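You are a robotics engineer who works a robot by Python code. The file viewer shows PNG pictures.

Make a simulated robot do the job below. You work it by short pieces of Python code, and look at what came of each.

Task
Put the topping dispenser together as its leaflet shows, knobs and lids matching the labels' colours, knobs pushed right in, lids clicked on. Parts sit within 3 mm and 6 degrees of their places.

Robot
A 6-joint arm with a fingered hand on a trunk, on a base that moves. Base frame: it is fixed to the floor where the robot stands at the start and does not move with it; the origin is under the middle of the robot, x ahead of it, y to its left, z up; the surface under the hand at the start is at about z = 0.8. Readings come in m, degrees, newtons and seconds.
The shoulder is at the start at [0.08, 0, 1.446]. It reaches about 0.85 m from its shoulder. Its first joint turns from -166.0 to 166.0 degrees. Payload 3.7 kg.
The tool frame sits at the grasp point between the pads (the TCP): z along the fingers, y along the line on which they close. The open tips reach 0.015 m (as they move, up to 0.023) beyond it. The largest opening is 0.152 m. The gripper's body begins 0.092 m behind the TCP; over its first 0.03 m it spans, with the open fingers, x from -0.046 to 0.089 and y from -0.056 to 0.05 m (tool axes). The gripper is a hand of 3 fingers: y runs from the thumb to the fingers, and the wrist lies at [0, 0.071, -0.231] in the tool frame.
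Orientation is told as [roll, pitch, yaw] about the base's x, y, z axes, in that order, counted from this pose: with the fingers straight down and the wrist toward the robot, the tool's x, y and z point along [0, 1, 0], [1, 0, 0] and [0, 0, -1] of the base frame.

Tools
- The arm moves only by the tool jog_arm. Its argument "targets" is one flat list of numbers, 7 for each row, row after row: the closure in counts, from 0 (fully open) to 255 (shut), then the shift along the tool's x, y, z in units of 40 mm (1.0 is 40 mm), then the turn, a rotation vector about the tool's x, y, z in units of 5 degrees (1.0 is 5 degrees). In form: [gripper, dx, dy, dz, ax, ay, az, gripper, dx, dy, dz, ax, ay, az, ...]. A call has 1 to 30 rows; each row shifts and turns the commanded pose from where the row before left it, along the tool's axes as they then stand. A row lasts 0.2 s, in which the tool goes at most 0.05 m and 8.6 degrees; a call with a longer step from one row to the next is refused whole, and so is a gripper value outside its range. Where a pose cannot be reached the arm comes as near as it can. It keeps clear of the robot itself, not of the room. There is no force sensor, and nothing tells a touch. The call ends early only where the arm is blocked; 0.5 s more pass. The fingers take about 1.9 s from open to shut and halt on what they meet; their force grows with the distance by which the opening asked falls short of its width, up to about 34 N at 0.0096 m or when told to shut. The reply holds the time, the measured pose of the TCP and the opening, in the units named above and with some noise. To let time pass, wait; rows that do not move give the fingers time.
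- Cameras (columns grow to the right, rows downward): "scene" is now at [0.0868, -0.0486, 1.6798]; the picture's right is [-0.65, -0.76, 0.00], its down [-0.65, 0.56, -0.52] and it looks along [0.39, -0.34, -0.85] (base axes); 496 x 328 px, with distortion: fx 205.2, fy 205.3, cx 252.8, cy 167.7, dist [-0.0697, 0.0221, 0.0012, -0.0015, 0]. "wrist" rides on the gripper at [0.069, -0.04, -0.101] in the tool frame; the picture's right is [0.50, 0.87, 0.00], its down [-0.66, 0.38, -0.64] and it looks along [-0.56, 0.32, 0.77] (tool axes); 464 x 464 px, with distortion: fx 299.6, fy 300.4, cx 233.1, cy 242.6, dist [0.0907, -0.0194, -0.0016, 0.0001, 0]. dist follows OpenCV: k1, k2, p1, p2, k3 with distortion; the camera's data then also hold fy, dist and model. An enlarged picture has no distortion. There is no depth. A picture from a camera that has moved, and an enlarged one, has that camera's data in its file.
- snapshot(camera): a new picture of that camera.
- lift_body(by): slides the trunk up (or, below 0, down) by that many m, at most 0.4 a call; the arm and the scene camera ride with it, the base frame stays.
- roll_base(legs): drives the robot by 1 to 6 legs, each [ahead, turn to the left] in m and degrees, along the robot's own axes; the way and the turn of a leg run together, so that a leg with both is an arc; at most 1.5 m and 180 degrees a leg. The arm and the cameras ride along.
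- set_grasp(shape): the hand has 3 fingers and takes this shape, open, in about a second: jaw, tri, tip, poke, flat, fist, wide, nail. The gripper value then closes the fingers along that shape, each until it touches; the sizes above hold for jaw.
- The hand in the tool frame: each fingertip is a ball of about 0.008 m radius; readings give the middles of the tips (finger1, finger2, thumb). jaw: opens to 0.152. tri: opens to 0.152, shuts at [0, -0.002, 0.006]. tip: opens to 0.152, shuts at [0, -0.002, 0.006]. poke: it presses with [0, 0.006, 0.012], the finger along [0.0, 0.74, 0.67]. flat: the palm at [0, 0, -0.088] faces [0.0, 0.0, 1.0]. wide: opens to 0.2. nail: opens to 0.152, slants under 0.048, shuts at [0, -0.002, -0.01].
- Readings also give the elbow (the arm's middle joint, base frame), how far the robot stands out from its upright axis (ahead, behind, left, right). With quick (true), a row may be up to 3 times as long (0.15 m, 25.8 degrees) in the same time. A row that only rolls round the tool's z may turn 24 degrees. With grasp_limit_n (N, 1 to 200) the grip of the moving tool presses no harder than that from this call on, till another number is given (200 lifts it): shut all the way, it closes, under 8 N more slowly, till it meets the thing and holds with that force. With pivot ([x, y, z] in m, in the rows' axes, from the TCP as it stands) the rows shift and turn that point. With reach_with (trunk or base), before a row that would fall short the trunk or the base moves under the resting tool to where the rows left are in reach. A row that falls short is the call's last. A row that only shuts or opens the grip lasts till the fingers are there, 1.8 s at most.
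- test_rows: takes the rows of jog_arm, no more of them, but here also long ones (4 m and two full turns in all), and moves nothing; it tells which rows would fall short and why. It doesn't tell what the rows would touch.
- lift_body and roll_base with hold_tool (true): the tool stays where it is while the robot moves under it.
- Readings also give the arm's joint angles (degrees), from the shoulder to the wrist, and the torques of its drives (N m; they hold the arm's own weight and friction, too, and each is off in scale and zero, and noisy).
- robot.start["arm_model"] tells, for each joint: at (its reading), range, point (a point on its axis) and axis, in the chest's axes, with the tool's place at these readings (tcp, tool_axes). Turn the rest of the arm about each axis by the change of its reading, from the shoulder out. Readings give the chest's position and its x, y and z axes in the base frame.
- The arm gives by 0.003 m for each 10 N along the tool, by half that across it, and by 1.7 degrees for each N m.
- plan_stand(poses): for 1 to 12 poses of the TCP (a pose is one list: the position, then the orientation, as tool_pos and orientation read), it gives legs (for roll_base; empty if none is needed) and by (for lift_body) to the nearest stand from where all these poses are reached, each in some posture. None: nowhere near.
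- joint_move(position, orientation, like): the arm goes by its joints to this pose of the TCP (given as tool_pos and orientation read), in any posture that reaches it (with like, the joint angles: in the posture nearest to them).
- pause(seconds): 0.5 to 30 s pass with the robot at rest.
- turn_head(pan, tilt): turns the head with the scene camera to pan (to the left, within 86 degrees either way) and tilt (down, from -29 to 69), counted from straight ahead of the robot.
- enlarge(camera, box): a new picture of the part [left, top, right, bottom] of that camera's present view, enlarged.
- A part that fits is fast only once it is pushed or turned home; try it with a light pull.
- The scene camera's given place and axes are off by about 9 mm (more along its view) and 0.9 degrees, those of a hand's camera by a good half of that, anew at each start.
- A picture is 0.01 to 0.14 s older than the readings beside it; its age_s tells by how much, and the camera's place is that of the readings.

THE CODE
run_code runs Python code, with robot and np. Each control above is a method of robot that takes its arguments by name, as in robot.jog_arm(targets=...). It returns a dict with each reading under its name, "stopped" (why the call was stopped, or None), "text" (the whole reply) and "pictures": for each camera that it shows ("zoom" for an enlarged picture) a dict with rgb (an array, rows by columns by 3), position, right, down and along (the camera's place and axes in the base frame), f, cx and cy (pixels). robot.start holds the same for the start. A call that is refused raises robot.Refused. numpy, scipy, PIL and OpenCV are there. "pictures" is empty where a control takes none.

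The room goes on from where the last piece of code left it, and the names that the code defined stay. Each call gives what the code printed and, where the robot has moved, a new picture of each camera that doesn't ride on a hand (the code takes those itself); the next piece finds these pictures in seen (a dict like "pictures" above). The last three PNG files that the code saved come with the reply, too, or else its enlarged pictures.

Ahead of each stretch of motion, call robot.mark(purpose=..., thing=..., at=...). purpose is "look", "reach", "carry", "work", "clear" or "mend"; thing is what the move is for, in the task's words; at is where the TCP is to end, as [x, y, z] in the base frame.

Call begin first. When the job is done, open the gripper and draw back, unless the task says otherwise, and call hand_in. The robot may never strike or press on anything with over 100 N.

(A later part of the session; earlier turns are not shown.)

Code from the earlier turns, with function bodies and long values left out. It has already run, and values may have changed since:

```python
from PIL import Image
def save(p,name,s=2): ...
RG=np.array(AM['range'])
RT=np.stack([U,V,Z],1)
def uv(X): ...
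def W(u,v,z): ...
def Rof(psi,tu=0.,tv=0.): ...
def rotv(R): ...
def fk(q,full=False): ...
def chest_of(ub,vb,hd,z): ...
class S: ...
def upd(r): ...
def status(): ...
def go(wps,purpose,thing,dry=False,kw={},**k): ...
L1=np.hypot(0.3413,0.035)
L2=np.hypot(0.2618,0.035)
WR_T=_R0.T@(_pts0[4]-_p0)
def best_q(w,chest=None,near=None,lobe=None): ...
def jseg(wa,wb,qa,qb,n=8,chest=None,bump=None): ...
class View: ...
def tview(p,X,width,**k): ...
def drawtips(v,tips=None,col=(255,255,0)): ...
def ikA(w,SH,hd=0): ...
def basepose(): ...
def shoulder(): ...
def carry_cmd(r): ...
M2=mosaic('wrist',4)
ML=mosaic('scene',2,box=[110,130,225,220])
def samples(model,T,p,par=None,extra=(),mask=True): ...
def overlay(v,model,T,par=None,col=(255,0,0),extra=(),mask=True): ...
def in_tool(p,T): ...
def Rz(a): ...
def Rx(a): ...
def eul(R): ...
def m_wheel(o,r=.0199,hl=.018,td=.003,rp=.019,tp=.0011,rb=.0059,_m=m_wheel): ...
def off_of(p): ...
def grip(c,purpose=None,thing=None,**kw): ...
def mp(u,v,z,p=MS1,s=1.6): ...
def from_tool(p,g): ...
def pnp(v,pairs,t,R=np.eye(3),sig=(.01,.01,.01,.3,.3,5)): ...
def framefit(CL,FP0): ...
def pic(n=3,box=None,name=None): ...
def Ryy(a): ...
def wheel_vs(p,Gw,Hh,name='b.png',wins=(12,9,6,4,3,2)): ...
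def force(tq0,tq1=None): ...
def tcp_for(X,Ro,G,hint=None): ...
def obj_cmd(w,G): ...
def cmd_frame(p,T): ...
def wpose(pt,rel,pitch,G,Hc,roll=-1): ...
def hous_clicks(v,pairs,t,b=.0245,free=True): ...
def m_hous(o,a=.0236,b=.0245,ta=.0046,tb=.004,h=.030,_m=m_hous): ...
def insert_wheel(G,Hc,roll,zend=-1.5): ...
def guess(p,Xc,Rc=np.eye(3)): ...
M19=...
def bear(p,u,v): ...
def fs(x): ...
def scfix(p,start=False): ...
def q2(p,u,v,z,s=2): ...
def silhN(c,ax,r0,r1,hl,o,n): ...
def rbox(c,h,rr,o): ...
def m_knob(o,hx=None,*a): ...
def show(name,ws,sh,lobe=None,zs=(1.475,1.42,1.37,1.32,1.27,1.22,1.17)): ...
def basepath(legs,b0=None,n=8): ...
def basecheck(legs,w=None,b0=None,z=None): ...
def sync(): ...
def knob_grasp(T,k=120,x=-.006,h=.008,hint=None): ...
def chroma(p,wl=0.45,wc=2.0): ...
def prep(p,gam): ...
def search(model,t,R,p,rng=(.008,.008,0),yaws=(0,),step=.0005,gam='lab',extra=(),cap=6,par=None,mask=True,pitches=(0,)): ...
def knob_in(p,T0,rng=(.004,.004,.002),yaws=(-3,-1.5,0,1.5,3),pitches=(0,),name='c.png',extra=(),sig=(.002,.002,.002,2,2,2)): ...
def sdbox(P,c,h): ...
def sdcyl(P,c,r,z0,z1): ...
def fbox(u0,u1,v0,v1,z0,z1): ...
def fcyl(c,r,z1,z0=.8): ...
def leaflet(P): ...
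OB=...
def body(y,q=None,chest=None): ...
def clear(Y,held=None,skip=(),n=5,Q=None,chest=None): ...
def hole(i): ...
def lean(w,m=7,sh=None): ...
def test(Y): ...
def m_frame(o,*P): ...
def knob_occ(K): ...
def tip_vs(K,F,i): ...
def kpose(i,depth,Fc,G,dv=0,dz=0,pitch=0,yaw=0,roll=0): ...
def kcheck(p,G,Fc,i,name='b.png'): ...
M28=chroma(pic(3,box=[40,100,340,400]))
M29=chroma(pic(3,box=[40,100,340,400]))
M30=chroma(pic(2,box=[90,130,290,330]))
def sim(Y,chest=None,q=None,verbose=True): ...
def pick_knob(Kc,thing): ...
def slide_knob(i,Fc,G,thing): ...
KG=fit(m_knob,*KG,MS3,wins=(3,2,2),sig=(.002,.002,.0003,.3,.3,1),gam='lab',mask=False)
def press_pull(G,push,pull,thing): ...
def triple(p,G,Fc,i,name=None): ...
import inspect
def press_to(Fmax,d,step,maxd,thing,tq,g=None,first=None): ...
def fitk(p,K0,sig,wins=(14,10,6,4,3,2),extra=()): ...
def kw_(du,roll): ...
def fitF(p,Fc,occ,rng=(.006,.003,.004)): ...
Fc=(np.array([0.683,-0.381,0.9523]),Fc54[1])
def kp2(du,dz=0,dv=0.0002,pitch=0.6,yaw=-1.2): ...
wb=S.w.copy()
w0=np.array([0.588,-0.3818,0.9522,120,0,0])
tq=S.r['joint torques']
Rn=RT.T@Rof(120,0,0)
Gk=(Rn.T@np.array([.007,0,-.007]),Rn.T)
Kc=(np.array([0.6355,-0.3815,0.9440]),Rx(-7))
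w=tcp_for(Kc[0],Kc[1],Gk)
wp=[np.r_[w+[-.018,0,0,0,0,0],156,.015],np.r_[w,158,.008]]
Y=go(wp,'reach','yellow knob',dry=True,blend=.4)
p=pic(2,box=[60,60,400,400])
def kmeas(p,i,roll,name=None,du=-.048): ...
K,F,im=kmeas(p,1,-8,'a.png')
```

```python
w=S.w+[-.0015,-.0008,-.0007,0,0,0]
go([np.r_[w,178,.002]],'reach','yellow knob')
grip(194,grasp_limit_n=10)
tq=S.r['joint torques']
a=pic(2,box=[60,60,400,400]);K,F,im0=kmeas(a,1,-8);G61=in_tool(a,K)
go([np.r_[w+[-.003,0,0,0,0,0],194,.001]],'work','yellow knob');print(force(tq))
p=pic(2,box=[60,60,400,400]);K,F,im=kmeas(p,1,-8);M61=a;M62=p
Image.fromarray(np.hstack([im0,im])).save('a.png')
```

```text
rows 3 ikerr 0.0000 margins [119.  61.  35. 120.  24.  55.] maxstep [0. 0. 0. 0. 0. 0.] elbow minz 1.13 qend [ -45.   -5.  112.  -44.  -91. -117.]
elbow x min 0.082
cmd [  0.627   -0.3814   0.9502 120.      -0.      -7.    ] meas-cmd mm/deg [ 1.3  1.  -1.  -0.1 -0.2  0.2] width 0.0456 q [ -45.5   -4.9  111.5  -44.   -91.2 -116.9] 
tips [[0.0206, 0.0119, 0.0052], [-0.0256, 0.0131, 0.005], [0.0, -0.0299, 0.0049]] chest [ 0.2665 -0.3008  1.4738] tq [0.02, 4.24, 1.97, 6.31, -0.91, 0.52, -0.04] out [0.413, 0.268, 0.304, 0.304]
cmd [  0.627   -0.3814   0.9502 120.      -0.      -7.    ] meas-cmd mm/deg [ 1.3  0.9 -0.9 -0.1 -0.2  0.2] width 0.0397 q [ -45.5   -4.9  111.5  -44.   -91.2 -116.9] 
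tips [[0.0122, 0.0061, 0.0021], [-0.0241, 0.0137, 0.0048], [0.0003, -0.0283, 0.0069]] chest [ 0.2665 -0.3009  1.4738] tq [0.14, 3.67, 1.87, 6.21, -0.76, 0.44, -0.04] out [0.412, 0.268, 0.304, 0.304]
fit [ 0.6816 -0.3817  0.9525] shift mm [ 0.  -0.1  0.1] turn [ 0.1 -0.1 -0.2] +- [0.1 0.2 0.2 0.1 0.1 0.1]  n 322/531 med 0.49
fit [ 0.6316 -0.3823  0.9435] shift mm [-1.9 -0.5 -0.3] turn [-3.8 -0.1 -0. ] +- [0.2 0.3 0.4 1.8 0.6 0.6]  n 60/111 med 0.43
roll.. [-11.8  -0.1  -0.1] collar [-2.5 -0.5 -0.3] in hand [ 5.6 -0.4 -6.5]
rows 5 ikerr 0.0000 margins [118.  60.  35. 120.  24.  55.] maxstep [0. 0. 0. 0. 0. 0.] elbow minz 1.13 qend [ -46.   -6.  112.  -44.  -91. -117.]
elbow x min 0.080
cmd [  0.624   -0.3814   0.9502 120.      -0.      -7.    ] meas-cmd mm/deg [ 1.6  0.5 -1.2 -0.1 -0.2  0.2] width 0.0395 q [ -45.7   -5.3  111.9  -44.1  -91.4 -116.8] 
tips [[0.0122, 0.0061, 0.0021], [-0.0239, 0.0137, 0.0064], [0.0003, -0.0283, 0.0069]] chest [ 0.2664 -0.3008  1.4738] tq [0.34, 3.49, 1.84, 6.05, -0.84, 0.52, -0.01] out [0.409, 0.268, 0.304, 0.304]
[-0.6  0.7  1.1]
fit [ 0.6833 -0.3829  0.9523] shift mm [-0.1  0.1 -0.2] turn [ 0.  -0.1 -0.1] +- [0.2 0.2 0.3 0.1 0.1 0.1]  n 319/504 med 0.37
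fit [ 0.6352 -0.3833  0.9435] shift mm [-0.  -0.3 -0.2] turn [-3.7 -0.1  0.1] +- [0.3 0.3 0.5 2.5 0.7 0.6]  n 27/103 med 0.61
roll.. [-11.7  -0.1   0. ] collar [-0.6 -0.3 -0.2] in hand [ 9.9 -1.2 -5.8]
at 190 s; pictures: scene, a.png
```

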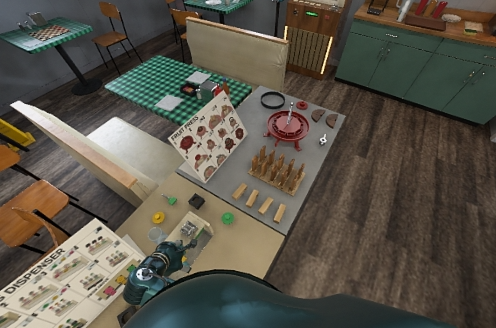

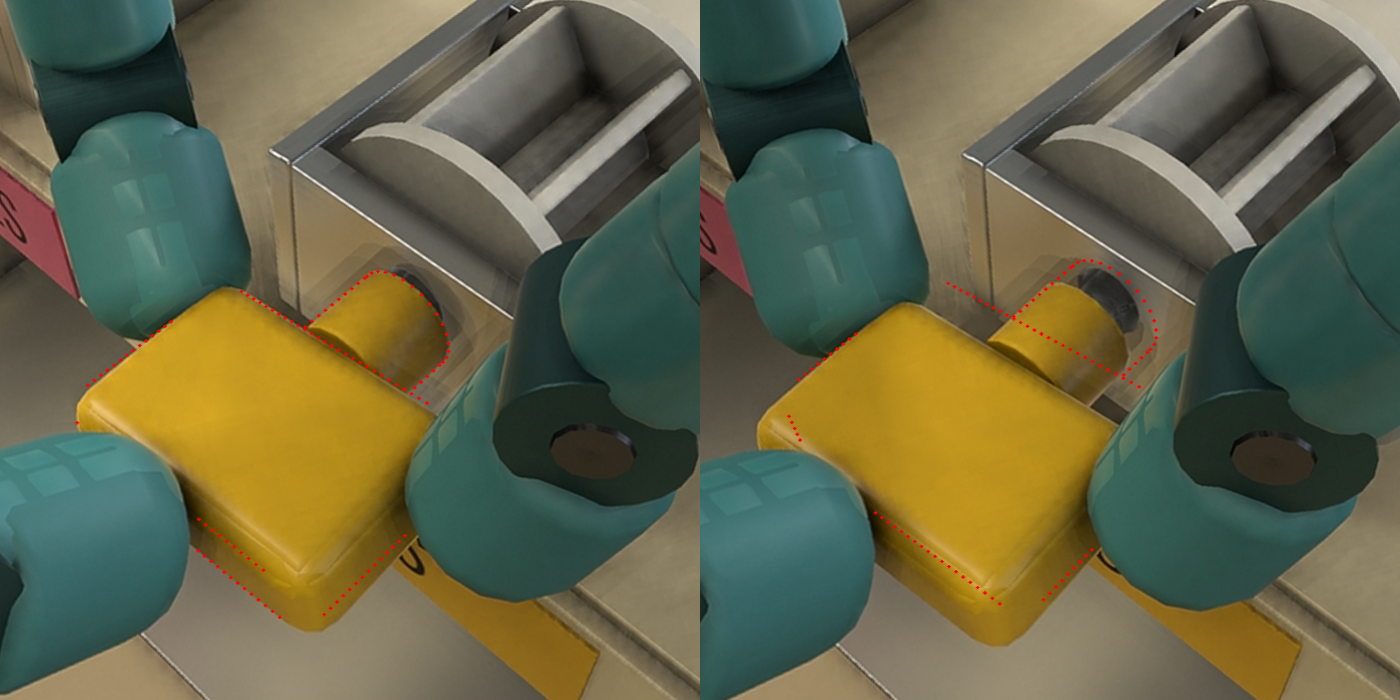

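```python
L=[(k,v) for k,v in list(globals().items()) if isinstance(v,dict) and 'rgb' in v and 'S' in v]
for k,v in L:
    s=v['S'];print(k,v.get('cam'),np.round(s['w'],4),s.get('g'),v['rgb'].shape)
print(L[0][1]['S'].keys())
import os;print(len(os.listdir('/workdir/runs/start0')),sorted(os.listdir('/workdir/runs/start0'))[-30:])
```

```text
p wrist [  0.624   -0.3814   0.9502 120.      -0.      -7.    ] None (891, 893, 3)
a wrist [  0.627   -0.3814   0.9502 120.      -0.      -7.    ] None (891, 893, 3)
M0 wrist [ 0.4977  0.2024  0.9225 17.26   -0.      0.    ] None (1688, 1705, 3)
M1 wrist [   0.4901    0.0401    1.05   -130.0011   15.0193    0.0147] None (1688, 1705, 3)
M2 wrist [   0.6248   -0.2606    1.0786 -153.8721   13.8131   -6.054 ] None (1688, 1705, 3)
ML scene [   0.6248   -0.2606    1.0786 -153.8721   13.8131   -6.054 ] None (633, 893, 3)
M3 wrist [   0.5398   -0.0294    0.8862 -150.        0.      -10.    ] None (1255, 1269, 3)
MS1 scene [   0.5398   -0.0294    0.8862 -150.        0.      -10.    ] None (625, 880, 3)
M4 wrist [   0.5393   -0.0263    0.8505 -150.        0.      -10.    ] None (1255, 1269, 3)
M5 wrist [   0.6831   -0.494     1.0034 -150.        0.      -12.    ] None (1255, 1269, 3)
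M6 wrist [   0.6827   -0.4938    0.9854 -150.        0.      -12.    ] None (887, 891, 3)
M7 wrist [   0.6837   -0.4941    0.9909 -150.        0.      -12.    ] None (887, 891, 3)
M8 wrist [   0.6845   -0.4946    0.9939 -150.        0.      -12.    ] None (887, 891, 3)
M9 wrist [   0.6844   -0.4944    0.9889 -150.        0.      -12.    ] None (887, 891, 3)
M10 wrist [   0.6829   -0.4944    0.9901 -150.        0.      -12.    ] None (887, 891, 3)
M11 wrist [   0.6818   -0.4939    0.9892 -149.8474    1.6837  -12.1705] None (887, 891, 3)
M12 wrist [   0.6838   -0.4956    0.971  -149.8408    0.2129  -12.2008] None (887, 891, 3)
Ma wrist [   0.6838   -0.4956    0.971  -149.8408    0.2129  -12.2008] None (887, 891, 3)
M13 wrist [   0.5395    0.0561    0.8763 -150.        0.       15.    ] None (892, 894, 3)
M14 wrist [   0.5414    0.0547    0.8441 -150.        0.       15.    ] None (887, 891, 3)
M15 wrist [   0.6827   -0.2885    0.9977 -149.1868    4.022    12.6987] None (887, 891, 3)
M16 wrist [   0.685    -0.2896    0.965  -149.4659   -0.0176   12.9799] None (887, 891, 3)
Mb wrist [   0.685    -0.2896    0.965  -149.4659   -0.0176   12.9799] None (887, 891, 3)
M17 wrist [  0.5414   0.1745   0.8762 -90.       0.     -18.    ] None (892, 894, 3)
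M18 wrist [  0.5428   0.1749   0.8423 -90.       0.     -18.    ] None (887, 891, 3)
M19 wrist [  0.6822  -0.362    0.9929 -90.824    4.1969 -20.4867] None (887, 891, 3)
M20 wrist [  0.6822  -0.3622   0.9616 -90.7053  -0.5587 -20.6565] None (887, 891, 3)
M21 wrist [  0.6822  -0.3622   0.9616 -90.7053  -0.5587 -20.6565] None (1255, 1269, 3)
M22 wrist [   0.5346   -0.6638    0.8535 -135.        0.        0.    ] None (1305, 1309, 3)
M23 wrist [   0.5367   -0.6672    0.8201 -134.689     0.        0.    ] None (1318, 1319, 3)
MS2 scene [   0.5367   -0.6672    0.8201 -134.689     0.        0.    ] None (324, 496, 3)
M24 wrist [   0.5485   -0.5798    0.852  -136.5205    0.        0.    ] None (1305, 1309, 3)
M25 wrist [   0.5505   -0.5796    0.8184 -136.2257    0.        0.    ] None (1318, 1319, 3)
M26 wrist [  0.5683  -0.2768   0.948  119.4891  -0.1582  -0.7635] None (1255, 1269, 3)
M27 wrist [  0.5932  -0.2765   0.9494 119.9657  -0.0808  -0.5619] None (1317, 1317, 3)
M28 wrist [  0.6311  -0.2762   0.949  119.9657  -0.0808  -0.5619] None (1317, 1317, 3)
M29 wrist [  0.6366  -0.2762   0.949  119.9657  -0.0808  -0.5619] None (1317, 1317, 3)
M30 wrist [  0.6306  -0.2762   0.949  119.9657  -0.0808  -0.5619] None (891, 889, 3)
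q wrist [  0.6282  -0.3813   0.9503 118.094   -1.4804  -0.3437] None (1309, 1309, 3)
M31 wrist [ 0.4215 -0.5302  0.85   10.4287  0.      0.    ] None (1305, 1309, 3)
M33 wrist [  0.573   -0.381    0.9491 118.5356   0.0724  -0.4312] None (1307, 1293, 3)
M34 wrist [  0.6316  -0.381    0.9505 117.8825  -0.684   -0.3416] None (1317, 1317, 3)
M35 wrist [  0.6396  -0.381    0.9505 117.8825  -0.684   -0.3416] None (891, 889, 3)
M36 wrist [  0.6326  -0.381    0.9505 117.8825  -0.684   -0.3416] None (891, 889, 3)
MS3 scene [  0.6326  -0.381    0.9505 117.8825  -0.684   -0.3416] None (628, 916, 3)
M37 wrist [  0.6281  -0.381    0.9505 117.8825  -0.684   -0.3416] None (891, 889, 3)
M38 wrist [  0.6359  -0.381    0.9505 117.8825  -0.684   -0.3416] None (891, 889, 3)
M39 wrist [  0.6276  -0.381    0.9505 117.8825  -0.684   -0.3416] None (891, 889, 3)
M40 wrist [  0.6246  -0.381    0.9505 117.8825  -0.684   -0.3416] None (891, 889, 3)
Mz wrist [  0.6246  -0.381    0.9505 117.8825  -0.684   -0.3416] None (464, 464, 3)
M41 wrist [  0.6246  -0.381    0.9505 117.8825  -0.684   -0.3416] None (1255, 1269, 3)
M42 wrist [  0.6257  -0.3813   0.9503 118.094   -1.4804  -0.3437] None (1309, 1309, 3)
M43 wrist [  0.6377  -0.3813   0.9503 118.094   -1.4804  -0.3437] None (1309, 1309, 3)
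M44 wrist [  0.6282  -0.3813   0.9503 118.094   -1.4804  -0.3437] None (1309, 1309, 3)
M45 wrist [  0.61    -0.3822   0.9522 118.1     -1.      -0.34  ] None (1255, 1269, 3)
M46 wrist [  0.623   -0.3822   0.9522 118.1     -1.      -0.34  ] None (1255, 1269, 3)
M47 wrist [  0.6285  -0.3822   0.9503 118.1     -1.      -0.34  ] None (1255, 1269, 3)
M48 wrist [  0.5975  -0.3822   0.9503 118.1     -1.      -0.34  ] None (1255, 1269, 3)
M49 wrist [  0.6232  -0.3829   0.9847 120.       0.       0.    ] None (850, 855, 3)
M50 wrist [  0.6232  -0.3829   0.9642 120.       0.       0.    ] None (850, 855, 3)
M51 wrist [  0.6252  -0.3839   0.9507 120.       0.       0.    ] None (1255, 1269, 3)
M52 wrist [  0.6282  -0.3827   0.9509 120.       0.       5.    ] None (1309, 1309, 3)
M53 wrist [  0.5682  -0.3817   0.951  120.2698   0.1966  -4.9417] None (1736, 1741, 3)
M54 wrist [  0.5771  -0.3825   0.9494 122.0421  -1.0787  -4.2626] None (1316, 1317, 3)
M55 wrist [  0.6265  -0.382    0.9497 122.1245  -0.5276  -4.1811] None (1309, 1309, 3)
M56 wrist [  0.6371  -0.3812   0.95   120.9453  -1.212   -4.1681] None (1309, 1309, 3)
M57 wrist [  0.588   -0.3818   0.9522 120.       0.       0.    ] None (891, 893, 3)
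M58 wrist [  0.6185  -0.3818   0.9522 120.       0.       0.    ] None (891, 893, 3)
M59 wrist [  0.591   -0.3818   0.9512 120.       0.       0.    ] None (1309, 1309, 3)
M60 wrist [  0.6285  -0.3806   0.9509 120.      -0.      -7.    ] None (891, 893, 3)
M61 wrist [  0.627   -0.3814   0.9502 120.      -0.      -7.    ] None (891, 893, 3)
M62 wrist [  0.624   -0.3814   0.9502 120.      -0.      -7.    ] None (891, 893, 3)
dict_keys(['p', 'R', 'w', 'tips', 'q', 'chest'])
10 ['.link', '.mark', '.new', '.shown', 'a.png', 'b.png', 'c.png', 'now.json', 'pics', 'printed.txt']
at 190 s; pictures: none, as the robot has not moved
```

```python
ims=[]
for q in (M28,M29,M30):
    ims.append(np.asarray(tview(q,np.array([-.018,-.011,.007]),0.07,size=600).im));print(np.round(q['S']['tips'],4).tolist(),uv(q['S']['p']).round(4))
Image.fromarray(np.hstack(ims)).save('a.png')
save(ML['rgb'],'b.png',1.5)
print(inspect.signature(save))
```

```text
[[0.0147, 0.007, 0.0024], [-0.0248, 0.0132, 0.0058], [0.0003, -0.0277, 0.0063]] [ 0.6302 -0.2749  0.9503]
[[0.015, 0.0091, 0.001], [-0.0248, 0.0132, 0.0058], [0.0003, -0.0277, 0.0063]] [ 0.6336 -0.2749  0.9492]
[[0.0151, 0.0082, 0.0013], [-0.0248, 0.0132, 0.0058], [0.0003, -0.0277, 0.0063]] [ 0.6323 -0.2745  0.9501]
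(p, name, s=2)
at 190 s; pictures: a.png, b.png
```

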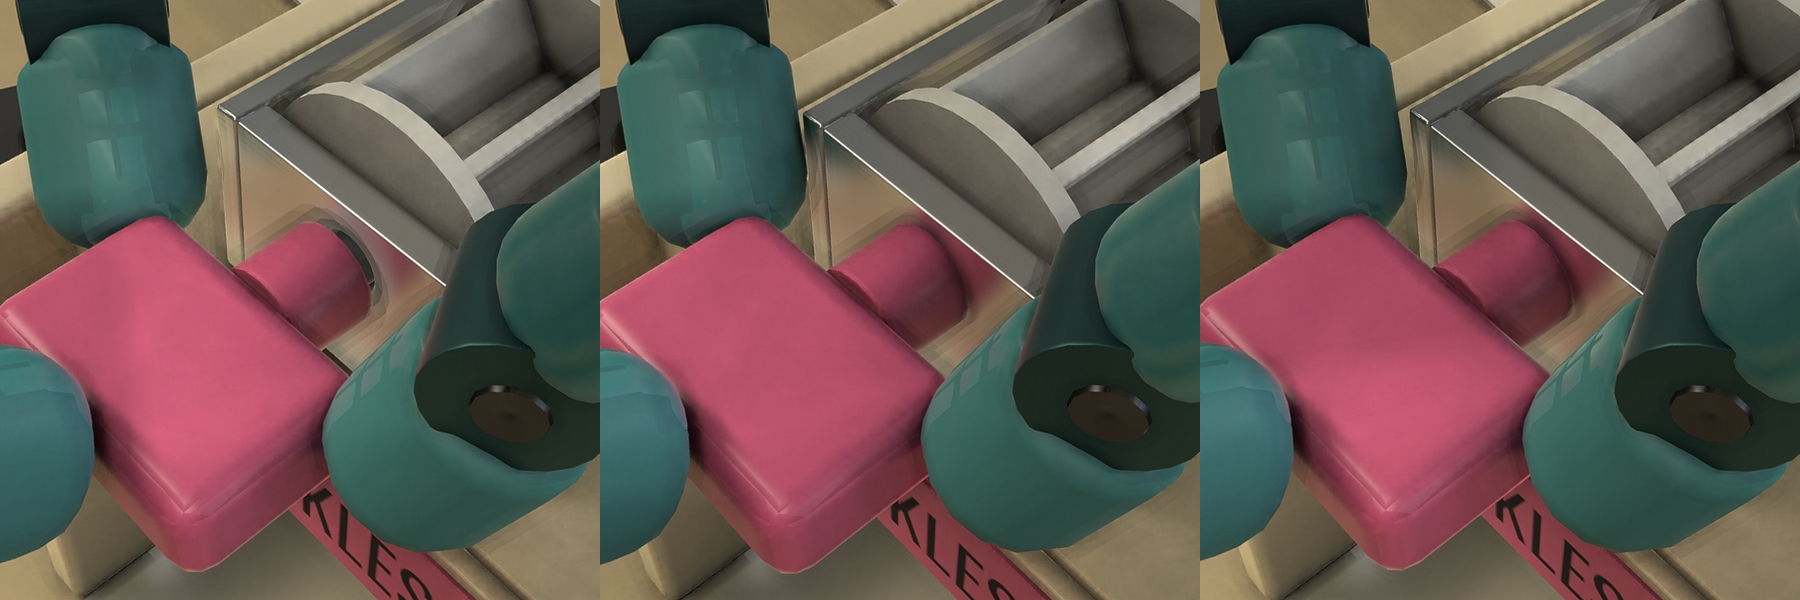

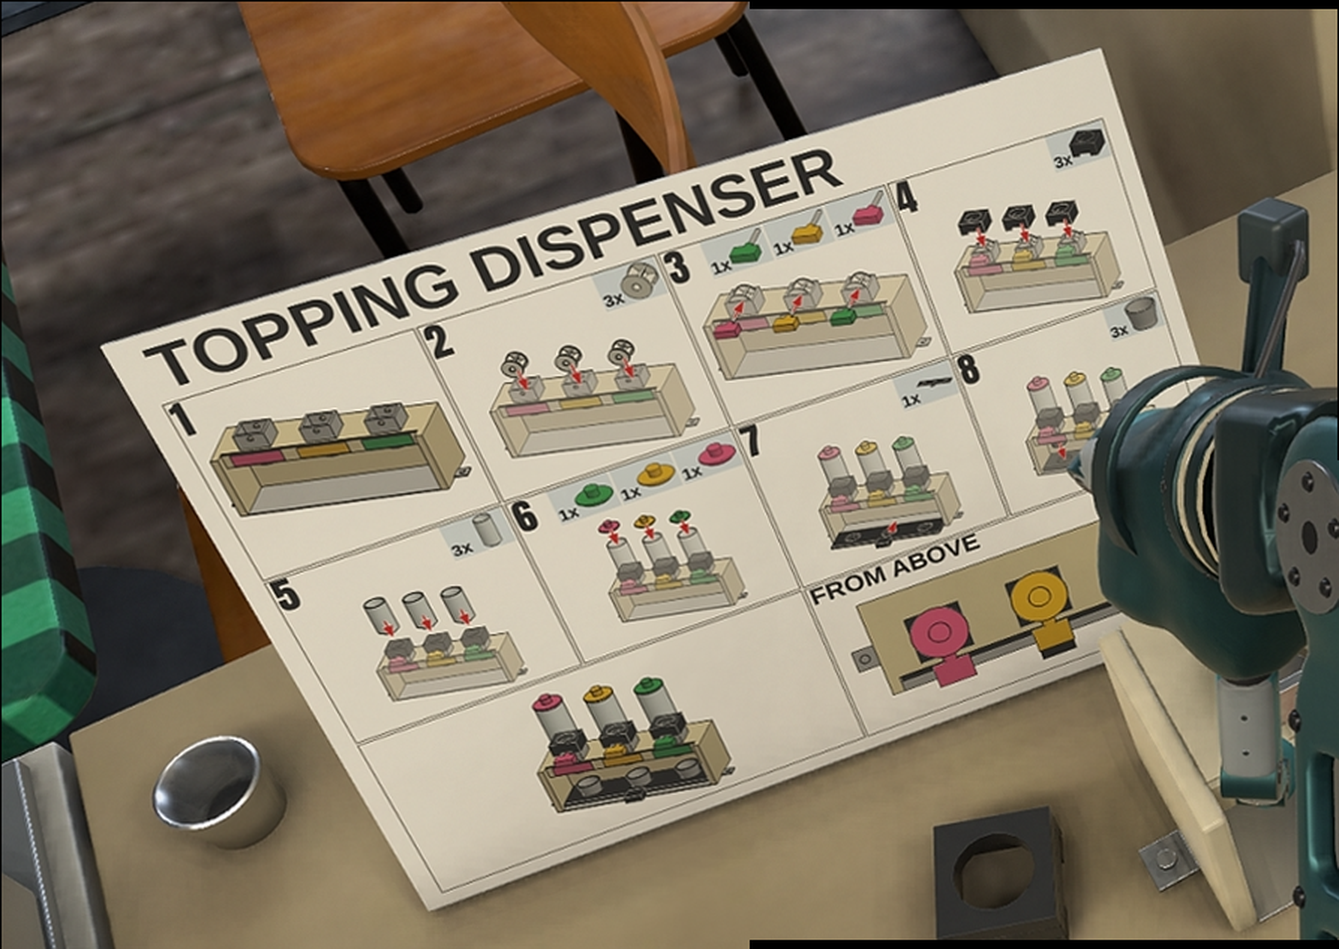

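```python
K,F,im=kmeas(M62,1,-11,du=-.0526)
G62=in_tool(M62,K);t,R=obj_cmd(S.w,G62);print(t,eul(R))
tq=S.r['joint torques']
R0=Rz(eul(R)[2])@Ryy(eul(R)[1])
wp=[np.r_[tcp_for(t+[.001,0,0],R0,G62),194,.004],np.r_[tcp_for(t+[.0078,0,0],R0,G62),194,.002]]
print(np.round(wp,4))
go(wp,'work','yellow knob',blend=0.3,wmax=3);print(force(tq))
p=pic(2,box=[60,60,400,400]);M63=p;K,F,im=kmeas(p,1,0,'a.png',du=-.049)
```

```text
fit [ 0.6833 -0.3829  0.9523] shift mm [-0.   0.2 -0.2] turn [ 0.  -0.1 -0.1] +- [0.2 0.2 0.3 0.1 0.1 0.1]  n 338/532 med 0.39
fit [ 0.6304 -0.3834  0.9434] shift mm [-0.3 -0.4 -0.3] turn [ 0.6 -0.4  0.3] +- [0.2 0.3 0.4 1.6 0.6 0.6]  n 57/116 med 0.92
roll.. [-10.4  -0.4   0.3] collar [-5.5 -0.4 -0.3] in hand [ 5.1 -1.3 -5.9]
[ 0.6291 -0.3834  0.9445] [-10.4251  -0.1446   0.4692]
[[  0.625   -0.3825   0.9505 210.5006  -0.0844   3.4247 194.       0.004 ]
 [  0.6318  -0.3825   0.9505 210.5006  -0.0844   3.4247 194.       0.002 ]]
rows 35 ikerr 0.3070 margins [154.  73.  23.  16.   2.  23.] maxstep [3. 1. 0. 6. 1. 4.] elbow minz 1.14 qend [ -10.   12.   25.  112. -113.  -95.]
elbow x min 0.157
Traceback (most recent call last):
  File "code120", line 7, in <module>
    go(wp,'work','yellow knob',blend=0.3,wmax=3);print(force(tq))
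    ~~^^^^^^^^^^^^^^^^^^^^^^^^^^^^^^^^^^^^^^^^^^
AssertionError: ik
at 190 s; pictures: none, as the robot has not moved
```

```python
import types,dis,builtins
def gl(co):
    o={i.argval for i in dis.get_instructions(co) if i.opname=='LOAD_GLOBAL'}
    for c in co.co_consts:
        if isinstance(c,types.CodeType): o|=gl(c)
    return o
use={}
for k_,f_ in list(globals().items()):
    fs=[f_] if isinstance(f_,types.FunctionType) else ([m for m in vars(f_).values() if isinstance(m,types.FunctionType)] if isinstance(f_,type) and f_.__module__ in('__main__',None,'builtins') else [])
    for f2 in fs:
        if f2.__globals__ is globals():
            for n_ in gl(f2.__code__):
                if n_ in globals() and not callable(globals()[n_]) and not isinstance(globals()[n_],types.ModuleType): use.setdefault(n_,[]).append(k_)
for n_,u_ in use.items(): print(n_,type(globals()[n_]).__name__,u_[:8])
```

```text
robot Robot ['zoom', 'run', 'go', 'snap', 'mosaic', 'offs', 'grip', 'sync']
R0 ndarray ['rpy2R', 'R2rpy', 'Rof', 'par_of']
PT ndarray ['fk']
JI list ['fk', 'ik', 'margin', 'status', 'ikA', 'force', '_sim']
TCP0 ndarray ['fk']
Q0 ndarray ['fk']
AXN ndarray ['fk']
TA0 ndarray ['fk']
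RT ndarray ['uv', 'W', 'Rof', 'par_of', 'tool_of', 'campose', 'ikA', 'at']
RG ndarray ['ik', 'margin', 'ikA']
TH float64 ['chest_of']
LOG list ['upd']
_R0 ndarray ['ik_cf', 'ikA']
L2 float64 ['ik_cf', 'ikA']
WR_T ndarray ['ik_cf', 'ikA']
L1 float64 ['ik_cf', 'ikA']
CAM_R ndarray ['tool_of', 'campose', 'bundle', 'ff', 'in_tool', 'from_tool']
CAM_T ndarray ['tool_of', 'campose', 'bundle', 'ff', 'in_tool', 'from_tool']
CAL dict ['campose', 'bundle', 'in_tool', 'from_tool']
OBS list ['ob', 'bundle']
FANG ndarray ['fpt', 'body']
PTS dict ['bundle']
FOBS list ['bundle']
LEVEL list ['bundle']
FO list ['ff']
vs ndarray ['grid']
us ndarray ['grid']
FS dict ['framefit']
MS1 dict ['fs']
CS list ['fs']
SC ndarray ['scfix']
EX ndarray ['m_knob', 'm_frame']
KP list ['m_knob']
OB dict ['clear']
HO list ['hole']
FD list ['m_frame']
R ndarray ['kp2']
G54 tuple ['kp2']
col ndarray ['kp2']
ax0 ndarray ['kw_']
Gk tuple ['kw_']
Rn ndarray ['kmeas']
Fc tuple ['kmeas']
at 190 s; pictures: none, as the robot has not moved
```

```python
R0=np.array([[0,1,0],[1,0,0],[0,0,-1.]]).T
for q_ in (M62,M19,M2): print(np.degrees(rotv(q_['S']['R']@Rof(*q_['S']['w'][3:6]).T)).round(2))
PROT={n_:globals()[n_] for n_ in use if n_ not in('R','col','ax0','Gk','G54','Fc','vs','us','robot')}
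def guard():
    bad=[n for n,v in PROT.items() if globals()[n] is not v]
    assert not bad,bad
_go0=go
def go(*a_,**k_):
    guard();return _go0(*a_,**k_)
t,R=obj_cmd(S.w,G62);Rl=Rz(eul(R)[2])@Ryy(eul(R)[1])
wp=[np.r_[tcp_for(t+[.001,0,0],Rl,G62),194,.004],np.r_[tcp_for(t+[.0078,0,0],Rl,G62),194,.002]]
print(np.round(wp,4))
Y=go(wp,'work','yellow knob',blend=0.3,wmax=3,dry=True)
```

```text
[ 0.23  0.14 -0.13]
[-0.1   0.32 -0.37]
[-0.11  0.25  0.03]
[[  0.625   -0.3825   0.9505 120.0314  -0.0844   3.4247 194.       0.004 ]
 [  0.6318  -0.3825   0.9505 120.0314  -0.0844   3.4247 194.       0.002 ]]
rows 8 ikerr 0.0000 margins [120.  60.  32. 122.  24.  50.] maxstep [3. 0. 1. 3. 1. 2.] elbow minz 1.13 qend [ -36.   -5.  114.  -31.  -89. -122.]
elbow x min 0.079
at 190 s; pictures: none, as the robot has not moved
```

```python
tq=S.r['joint torques']
go(wp,'work','yellow knob',blend=0.3,wmax=3);print(force(tq))
p=pic(2,box=[60,60,400,400]);M63=p;K,F,im=kmeas(p,1,0,'a.png',du=-.049)
```

```text
rows 8 ikerr 0.0000 margins [120.  60.  32. 122.  24.  50.] maxstep [3. 0. 1. 3. 1. 2.] elbow minz 1.13 qend [ -36.   -5.  114.  -31.  -89. -122.]
elbow x min 0.079
cmd [  0.6318  -0.3825   0.9505 120.0314  -0.0844   3.4247] meas-cmd mm/deg [-1.5  1.8 -0.8 -0.  -0.1  0.1] width 0.0393 q [ -36.3   -4.7  114.   -31.5  -89.2 -122.3] 
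tips [[0.0122, 0.0061, 0.0021], [-0.0239, 0.0137, 0.0064], [0.0003, -0.0283, 0.0069]] chest [ 0.2656 -0.3004  1.4736] tq [0.72, 6.0, 1.81, 6.1, -0.79, 1.91, 0.24] out [0.419, 0.268, 0.304, 0.304]
[-5.5  1.9  2.5]
fit [ 0.6821 -0.3816  0.9511] shift mm [-0.4 -0.5  0.2] turn [ 0.  -0.1 -0.3] +- [0.2 0.3 0.3 0.1 0.1 0.1]  n 349/540 med 0.42
fit [ 0.6338 -0.3818  0.9423] shift mm [ 0.8 -0.1 -0.2] turn [-0.4 -0.2  0.2] +- [0.2 0.3 0.4 1.8 0.6 0.6]  n 73/110 med 0.51
roll.. [-0.4 -0.2  0.2] collar [-0.8 -0.1 -0.2] in hand [ 5.1 -0.5 -6.6]
at 191 s; pictures: scene, a.png
```

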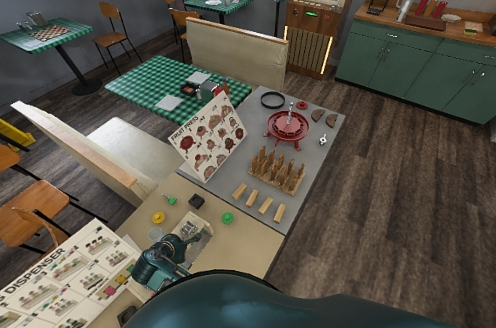

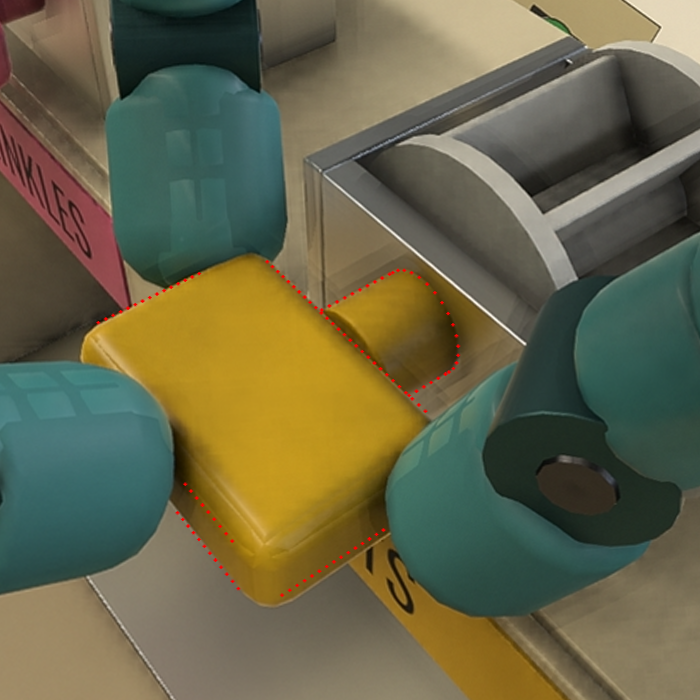

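```python
go([np.r_[S.w+[-.0022,0,0,0,0,0],194,.002]],'clear','yellow knob')
grip(168)
p=pic(2,box=[60,60,400,400]);M64=p;K,F,im=kmeas(p,1,0,'a.png',du=-.048)
print(L1,L2,WR_T,RG)
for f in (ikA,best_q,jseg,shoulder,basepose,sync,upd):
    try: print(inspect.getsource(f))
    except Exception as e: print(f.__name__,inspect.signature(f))
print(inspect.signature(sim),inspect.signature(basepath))
```

```text
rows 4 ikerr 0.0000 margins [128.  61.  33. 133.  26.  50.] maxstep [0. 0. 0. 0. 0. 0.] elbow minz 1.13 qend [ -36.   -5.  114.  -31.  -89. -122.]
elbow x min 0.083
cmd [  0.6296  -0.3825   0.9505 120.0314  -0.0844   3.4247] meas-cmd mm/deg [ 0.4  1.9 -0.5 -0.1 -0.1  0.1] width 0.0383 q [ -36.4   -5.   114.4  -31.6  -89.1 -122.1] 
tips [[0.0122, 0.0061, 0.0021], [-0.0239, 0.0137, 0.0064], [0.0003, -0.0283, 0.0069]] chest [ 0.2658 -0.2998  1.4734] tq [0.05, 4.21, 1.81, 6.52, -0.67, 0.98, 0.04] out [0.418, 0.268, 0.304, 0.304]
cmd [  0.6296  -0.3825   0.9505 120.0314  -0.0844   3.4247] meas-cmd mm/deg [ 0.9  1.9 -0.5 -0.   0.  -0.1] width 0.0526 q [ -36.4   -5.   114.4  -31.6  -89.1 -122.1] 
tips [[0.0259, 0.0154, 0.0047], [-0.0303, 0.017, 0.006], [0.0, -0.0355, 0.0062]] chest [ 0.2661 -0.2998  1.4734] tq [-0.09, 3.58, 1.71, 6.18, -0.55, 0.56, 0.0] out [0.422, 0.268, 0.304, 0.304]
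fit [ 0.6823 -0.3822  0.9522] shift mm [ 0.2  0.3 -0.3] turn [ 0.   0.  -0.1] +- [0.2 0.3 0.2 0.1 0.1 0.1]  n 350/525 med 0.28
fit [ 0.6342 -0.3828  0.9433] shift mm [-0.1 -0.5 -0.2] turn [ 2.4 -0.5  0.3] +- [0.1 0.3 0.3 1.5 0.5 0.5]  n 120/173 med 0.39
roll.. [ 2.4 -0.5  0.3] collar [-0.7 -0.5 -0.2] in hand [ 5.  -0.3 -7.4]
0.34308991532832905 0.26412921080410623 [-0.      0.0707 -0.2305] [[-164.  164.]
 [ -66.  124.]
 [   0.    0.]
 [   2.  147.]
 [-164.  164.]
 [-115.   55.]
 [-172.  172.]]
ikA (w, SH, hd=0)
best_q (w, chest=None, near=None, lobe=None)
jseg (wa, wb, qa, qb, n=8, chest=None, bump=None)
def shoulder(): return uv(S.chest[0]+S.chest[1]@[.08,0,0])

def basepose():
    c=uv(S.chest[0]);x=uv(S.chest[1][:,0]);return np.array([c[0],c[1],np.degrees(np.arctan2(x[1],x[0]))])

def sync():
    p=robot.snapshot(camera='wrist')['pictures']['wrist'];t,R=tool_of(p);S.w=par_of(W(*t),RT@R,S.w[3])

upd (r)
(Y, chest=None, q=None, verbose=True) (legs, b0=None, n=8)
at 194 s; pictures: scene, a.png
```

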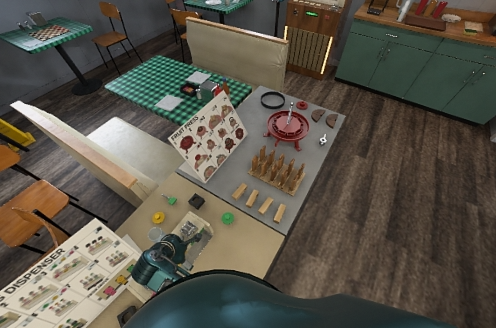

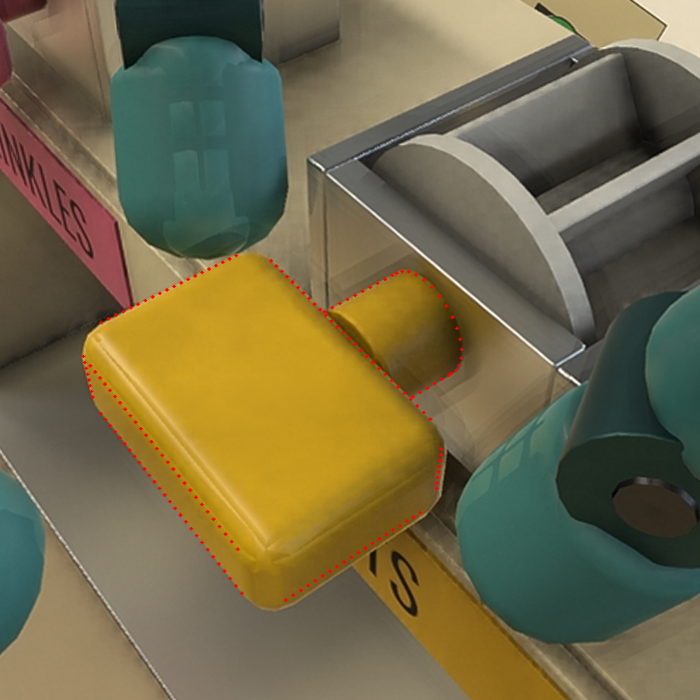

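```python
def mg_all(X,SH,psis,tu=0,tv=0):
    out=[]
    for ps in psis:
        q,m=ikA(np.r_[X,ps,tu,tv],SH);out.append(m)
    return np.array(out)
psis=np.arange(-180,180,15)
for z in (0.82,0.90,0.965,1.05,1.10,1.13):
    print('TCP z',z,'shoulder 1.4734: best margin / count of feasible yaws (of 24) by distance')
    ds=np.arange(.2,.7,.05);SH=np.array([[-d,0,1.4734] for d in ds])
    m=mg_all([0,0,z],SH,psis)
    print('   ',' '.join('%.2f:%d/%d'%(d,max(-9,m[:,i].max()),(m[:,i]>4).sum()) for i,d in enumerate(ds)))
for z in (1.05,1.10):
  for d in (.35,.42,.5,.55):
    m=mg_all([0,0,z],np.array([[-d,0,1.4734]]),psis)[:,0];print(z,d,dict(zip(psis[12:].tolist(),m[12:].round().clip(-20,99).astype(int).tolist())))
```

```text
TCP z 0.82 shoulder 1.4734: best margin / count of feasible yaws (of 24) by distance
    0.20:45/16 0.25:52/16 0.30:53/18 0.35:55/23 0.40:55/14 0.45:31/8 0.50:2/0 0.55:-9/0 0.60:-9/0 0.65:-9/0
TCP z 0.9 shoulder 1.4734: best margin / count of feasible yaws (of 24) by distance
    0.20:29/12 0.25:34/12 0.30:39/12 0.35:40/14 0.40:43/16 0.45:47/16 0.50:39/10 0.55:15/4 0.60:-9/0 0.65:-9/0
TCP z 0.965 shoulder 1.4734: best margin / count of feasible yaws (of 24) by distance
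    0.20:15/10 0.25:21/10 0.30:27/10 0.35:29/10 0.40:31/12 0.45:35/14 0.50:40/14 0.55:32/8 0.60:6/2 0.65:-9/0
TCP z 1.05 shoulder 1.4734: best margin / count of feasible yaws (of 24) by distance
    0.20:0/0 0.25:7/4 0.30:13/6 0.35:18/8 0.40:19/8 0.45:20/10 0.50:26/12 0.55:33/12 0.60:28/8 0.65:-5/0
TCP z 1.1 shoulder 1.4734: best margin / count of feasible yaws (of 24) by distance
    0.20:-8/0 0.25:-2/0 0.30:5/2 0.35:8/2 0.40:12/6 0.45:17/8 0.50:19/10 0.55:25/12 0.60:35/10 0.65:7/2
TCP z 1.13 shoulder 1.4734: best margin / count of feasible yaws (of 24) by distance
    0.20:-9/0 0.25:-5/0 0.30:0/0 0.35:1/0 0.40:6/2 0.45:12/4 0.50:17/8 0.55:21/12 0.60:31/10 0.65:10/4
1.05 0.35 {0: -20, 15: -20, 30: -20, 45: -20, 60: -20, 75: -17, 90: -9, 105: -1, 120: 7, 135: 13, 150: 19, 165: 6}
1.05 0.42 {0: -20, 15: -20, 30: -20, 45: -20, 60: -18, 75: -11, 90: -3, 105: 5, 120: 12, 135: 18, 150: 20, 165: 6}
1.05 0.5 {0: -12, 15: -12, 30: -12, 45: -10, 60: -6, 75: 0, 90: 6, 105: 13, 120: 20, 135: 26, 150: 22, 165: 7}
1.05 0.55 {0: -20, 15: -20, 30: -20, 45: -20, 60: -12, 75: 3, 90: 16, 105: 21, 120: 27, 135: 33, 150: 25, 165: 9}
1.1 0.35 {0: -20, 15: -20, 30: -20, 45: -20, 60: -20, 75: -20, 90: -15, 105: -8, 120: -2, 135: 4, 150: 8, 165: 4}
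1.1 0.42 {0: -20, 15: -20, 30: -20, 45: -20, 60: -20, 75: -17, 90: -9, 105: -2, 120: 4, 135: 10, 150: 14, 165: 4}
1.1 0.5 {0: -20, 15: -20, 30: -20, 45: -18, 60: -13, 75: -7, 90: 0, 105: 7, 120: 13, 135: 19, 150: 19, 165: 6}
1.1 0.55 {0: -20, 15: -20, 30: -20, 45: -12, 60: 2, 75: 4, 90: 9, 105: 14, 120: 20, 135: 26, 150: 21, 165: 7}
at 194 s; pictures: none, as the robot has not moved
```

```python
print(KG, OB.keys())
w=S.w.copy()
wp=[np.r_[w+[-.003,0,.02,0,0,0],168,.02],np.r_[w+[0.0,-.005,.055,0,0,0],165,.04],np.r_[0.76,-0.48,1.055,120,0,0,150,.05],np.r_[0.8995,-0.5685,1.072,119.8,0,0,146,.05]]
Y=go(wp,'reach','green knob',dry=True);clear(Y,skip=('k1',))
sh=shoulder()
for dz in (-.2,-.21,-.22,-.23,-.24):
    print(dz,[ikA(np.r_[0.8995,-0.5685,z,119.8,0,0],(sh+[0,0,dz])[None],-33.9)[1].round(1) for z in (.818,.86,.95)])
ch=(S.chest[0]+[0,0,-.225],S.chest[1])
Y2=np.array([np.r_[0.8995,-0.5685,z,119.8,0,0,146] for z in (.847,.83,.818)])
Q=np.array([ikA(y[:6],(sh+[0,0,-.225])[None],basepose()[2])[0][0] for y in Y2]);print(Q.round())
clear(Y2,Q=Q,chest=ch,n=8)
```

```text
(array([ 0.9046, -0.5685,  0.811 ]), array([[ 1.    ,  0.0033,  0.0001],
       [-0.0033,  1.    ,  0.0001],
       [-0.0001, -0.0001,  1.    ]])) dict_keys(['table', 'top', 'wallL', 'wallR', 'back', 'leaflet', 'tubeR', 'tubeL', 'tubeM', 'cupB', 'cupM', 'cupF', 'soda', 'tower', 'h0', 'h1', 'h2', 'k0', 'k1', 'capR', 'lidY', 'lidG'])
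rows 11 ikerr 0.0000 margins [128.  61.  26. 133.  17.  32.] maxstep [ 3.  9. 15.  1.  7.  5.] elbow minz 1.13 qend [ -17.   53.   47.  -28.  -70. -134.]
elbow x min 0.083
clear: ['h1/finger 2@0', 'top/finger 12@0', 'h2/finger 20@0', 'h0/finger 26@0', 'k0/finger 37@0']
-0.2 [array([7.3]), array([21.8]), array([31.4])]
-0.21 [array([11.]), array([24.8]), array([30.8])]
-0.22 [array([14.5]), array([27.7]), array([29.9])]
-0.23 [array([17.9]), array([30.4]), array([28.7])]
-0.24 [array([21.1]), array([33.]), array([27.5])]
[[ -17.   53.   -0.   47.  -28.  -70. -134.]
 [ -17.   53.   -0.   43.  -29.  -67. -132.]
 [ -17.   53.   -0.   40.  -29.  -65. -131.]]
clear: ['table/finger -2@2', 'lidY/finger 14@2', 'capR/finger 24@2', 'h2/forearm 46@2', 'h1/forearm 50@2', 'k1/forearm 64@1', 'capR/cam 71@2', 'lidY/palm 72@2']
at 194 s; pictures: none, as the robot has not moved
```

```python
wp[-1][2]=1.066
go(wp,'reach','green knob')
robot.mark(purpose='reach',thing='green knob',at=[float(x) for x in W(.8995,-.5685,.851)])
r=robot.lift_body(by=-0.215);carry_cmd(r);status()
p=chroma(pic(3));M65=p
K0=(KG[0],KG[1])
K=knob_in(p,K0,rng=(.008,.008,.002))
save(p['rgb'][::-1,::-1],'a.png',0.9)
```

```text
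rows 11 ikerr 0.0000 margins [128.  61.  26. 133.  17.  32.] maxstep [ 3.  9. 16.  1.  7.  5.] elbow minz 1.13 qend [ -17.   53.   46.  -28.  -69. -134.]
elbow x min 0.083
cmd [  0.8995  -0.5685   1.066  119.8      0.       0.    ] meas-cmd mm/deg [ 2.8 -0.5 -1.4  0.1 -0.2  0.2] width 0.0646 q [ -17.    53.5   43.4  -28.2  -68.4 -133. ] 
tips [[0.0346, 0.0193, 0.006], [-0.0349, 0.0191, 0.0066], [-0.0005, -0.0413, 0.0063]] chest [ 0.2661 -0.2996  1.4734] tq [-0.24, 15.27, 1.56, 6.43, -0.68, 0.68, 0.08] out [0.752, 0.268, 0.304, 0.304]
cmd [  0.8985  -0.5702   0.8495 119.8     -0.0076   0.0102] meas-cmd mm/deg [ 3.   1.1  1.1  0.1 -0.1  0.2] width 0.0646 q [ -17.    53.6   43.5  -28.2  -68.5 -133. ] 
tips [[0.0346, 0.0193, 0.006], [-0.0349, 0.0191, 0.0066], [-0.0005, -0.0413, 0.0063]] chest [ 0.2652 -0.3014  1.257 ] tq [0.18, 15.55, 1.59, 6.27, -0.74, 0.86, 0.05] out [0.753, 0.268, 0.304, 0.304]
fit [ 0.9055 -0.5704  0.8123] shift mm [-0.2 -0.9  1.2] turn [ 0.3 -0.1  0.5] +- [0.2 0.2 0.5 1.2 0.6 0.3]  n 247/270 med 0.23
rpy [ 0.3177 -0.0475  0.265 ] in hand [-0.0028 -0.0027  0.037 ]
at 199 s; pictures: scene, c.png, a.png
```

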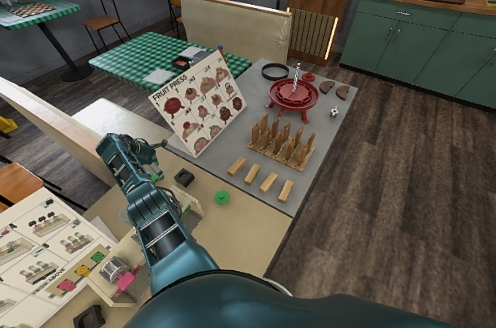

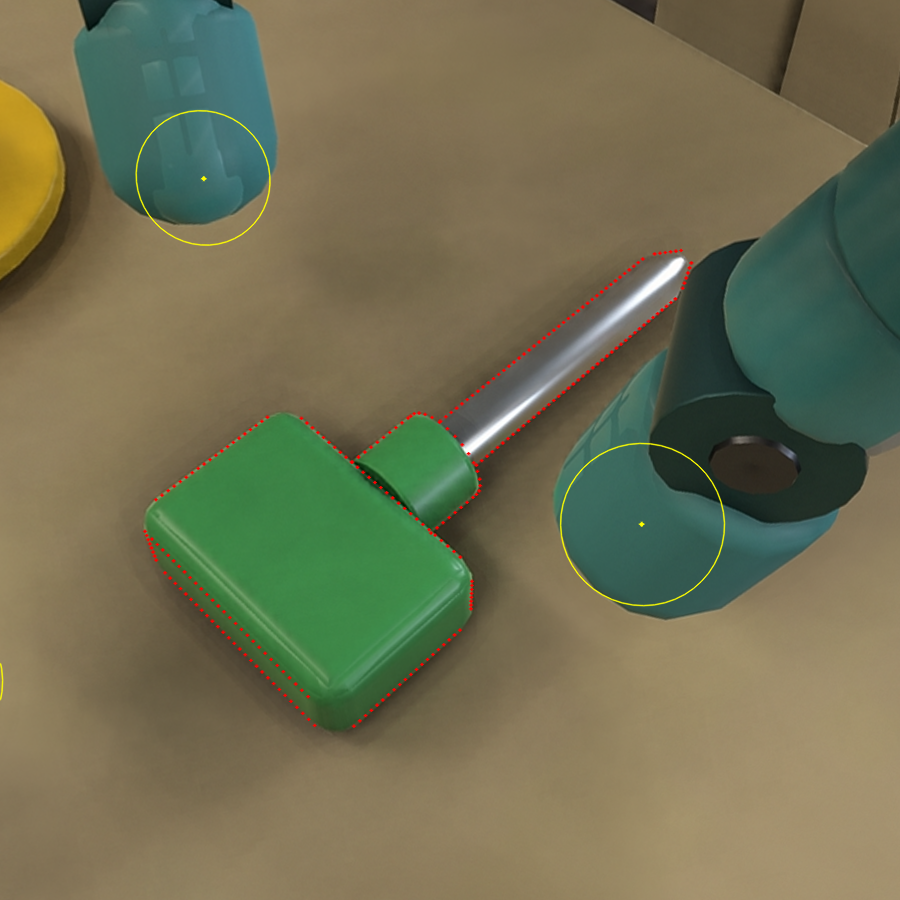

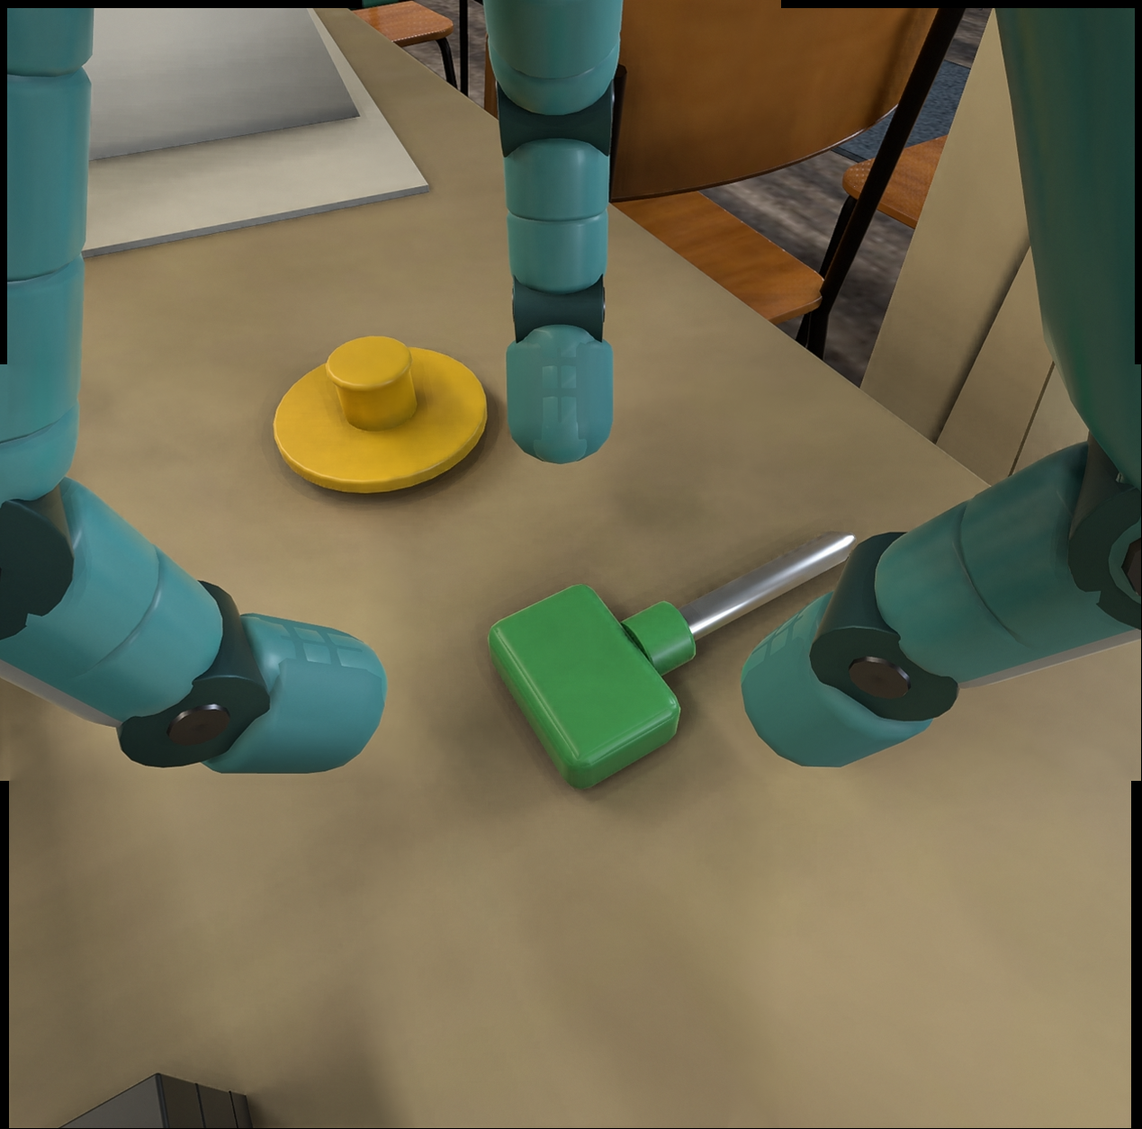

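```python
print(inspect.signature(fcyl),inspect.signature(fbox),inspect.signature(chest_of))
def mkchest(sh,hd):
    c,s=np.cos(np.radians(hd)),np.sin(np.radians(hd));Rc=np.array([[c,-s,0],[s,c,0],[0,0,1]])
    return (W(*(np.array(sh)-Rc@[.08,0,0])),RT@Rc)
def evalpose(w,sh,hd,g=150,obs=None):
    q,m=ikA(np.array(w,float),np.array(sh,float)[None],hd);q=q[0];ch=mkchest(sh,hd)
    C,rad,nm=body(np.r_[w,g],q,ch);el=fk(q,True)[2][2]
    arm=np.array([n in('forearm','upper','wrist') for n in nm])
    d=min((f(C)-rad)[arm].min() for f in (obs or OB.values()))
    return m[0],el[0],d,q
def tubeob(i):
    c=np.array([.6817,-.2772-.105*i])
    return lambda C:np.hypot(np.maximum(np.hypot(*(C[:,:2]-c).T)-.031,0),np.maximum(C[:,2]-1.085,0))
TO=[tubeob(i) for i in range(3)]
for shv in (-.27,-.33):
  for shu in (.40,.44,.48):
    for shz in (1.4734,1.44,1.40,1.36):
        best=max(((evalpose([.905,-.471,.828,ps,0,0],[shu,shv,shz],5,obs=TO)[:3]+(ps,)) for ps in range(90,165,10)),key=lambda x:min(x[0],12)+x[2]*100)
        if best[0]>3: print(shu,shv,shz,np.round(best,3))
```

```text
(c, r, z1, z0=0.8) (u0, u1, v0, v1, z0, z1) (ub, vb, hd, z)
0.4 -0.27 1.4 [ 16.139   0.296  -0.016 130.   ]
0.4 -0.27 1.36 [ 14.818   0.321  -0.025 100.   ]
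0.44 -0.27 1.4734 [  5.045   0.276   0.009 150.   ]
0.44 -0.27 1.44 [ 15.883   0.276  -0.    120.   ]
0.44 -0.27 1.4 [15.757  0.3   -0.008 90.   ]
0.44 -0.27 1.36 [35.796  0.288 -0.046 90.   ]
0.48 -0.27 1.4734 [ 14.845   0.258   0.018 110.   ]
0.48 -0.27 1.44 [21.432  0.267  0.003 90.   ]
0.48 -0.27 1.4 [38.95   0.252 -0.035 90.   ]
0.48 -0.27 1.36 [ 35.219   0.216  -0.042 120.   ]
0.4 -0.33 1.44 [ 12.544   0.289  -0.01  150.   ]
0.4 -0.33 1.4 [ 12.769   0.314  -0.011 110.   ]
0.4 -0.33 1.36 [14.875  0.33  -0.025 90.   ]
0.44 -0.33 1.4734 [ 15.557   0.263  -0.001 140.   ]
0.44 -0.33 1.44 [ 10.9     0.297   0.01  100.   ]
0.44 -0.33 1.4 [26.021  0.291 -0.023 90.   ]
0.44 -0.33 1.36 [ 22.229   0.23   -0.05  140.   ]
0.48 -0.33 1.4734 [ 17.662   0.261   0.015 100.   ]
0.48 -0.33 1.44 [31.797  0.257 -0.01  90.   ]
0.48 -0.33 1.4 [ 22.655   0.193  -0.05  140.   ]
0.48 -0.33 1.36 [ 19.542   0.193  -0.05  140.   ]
at 199 s; pictures: none, as the robot has not moved
```

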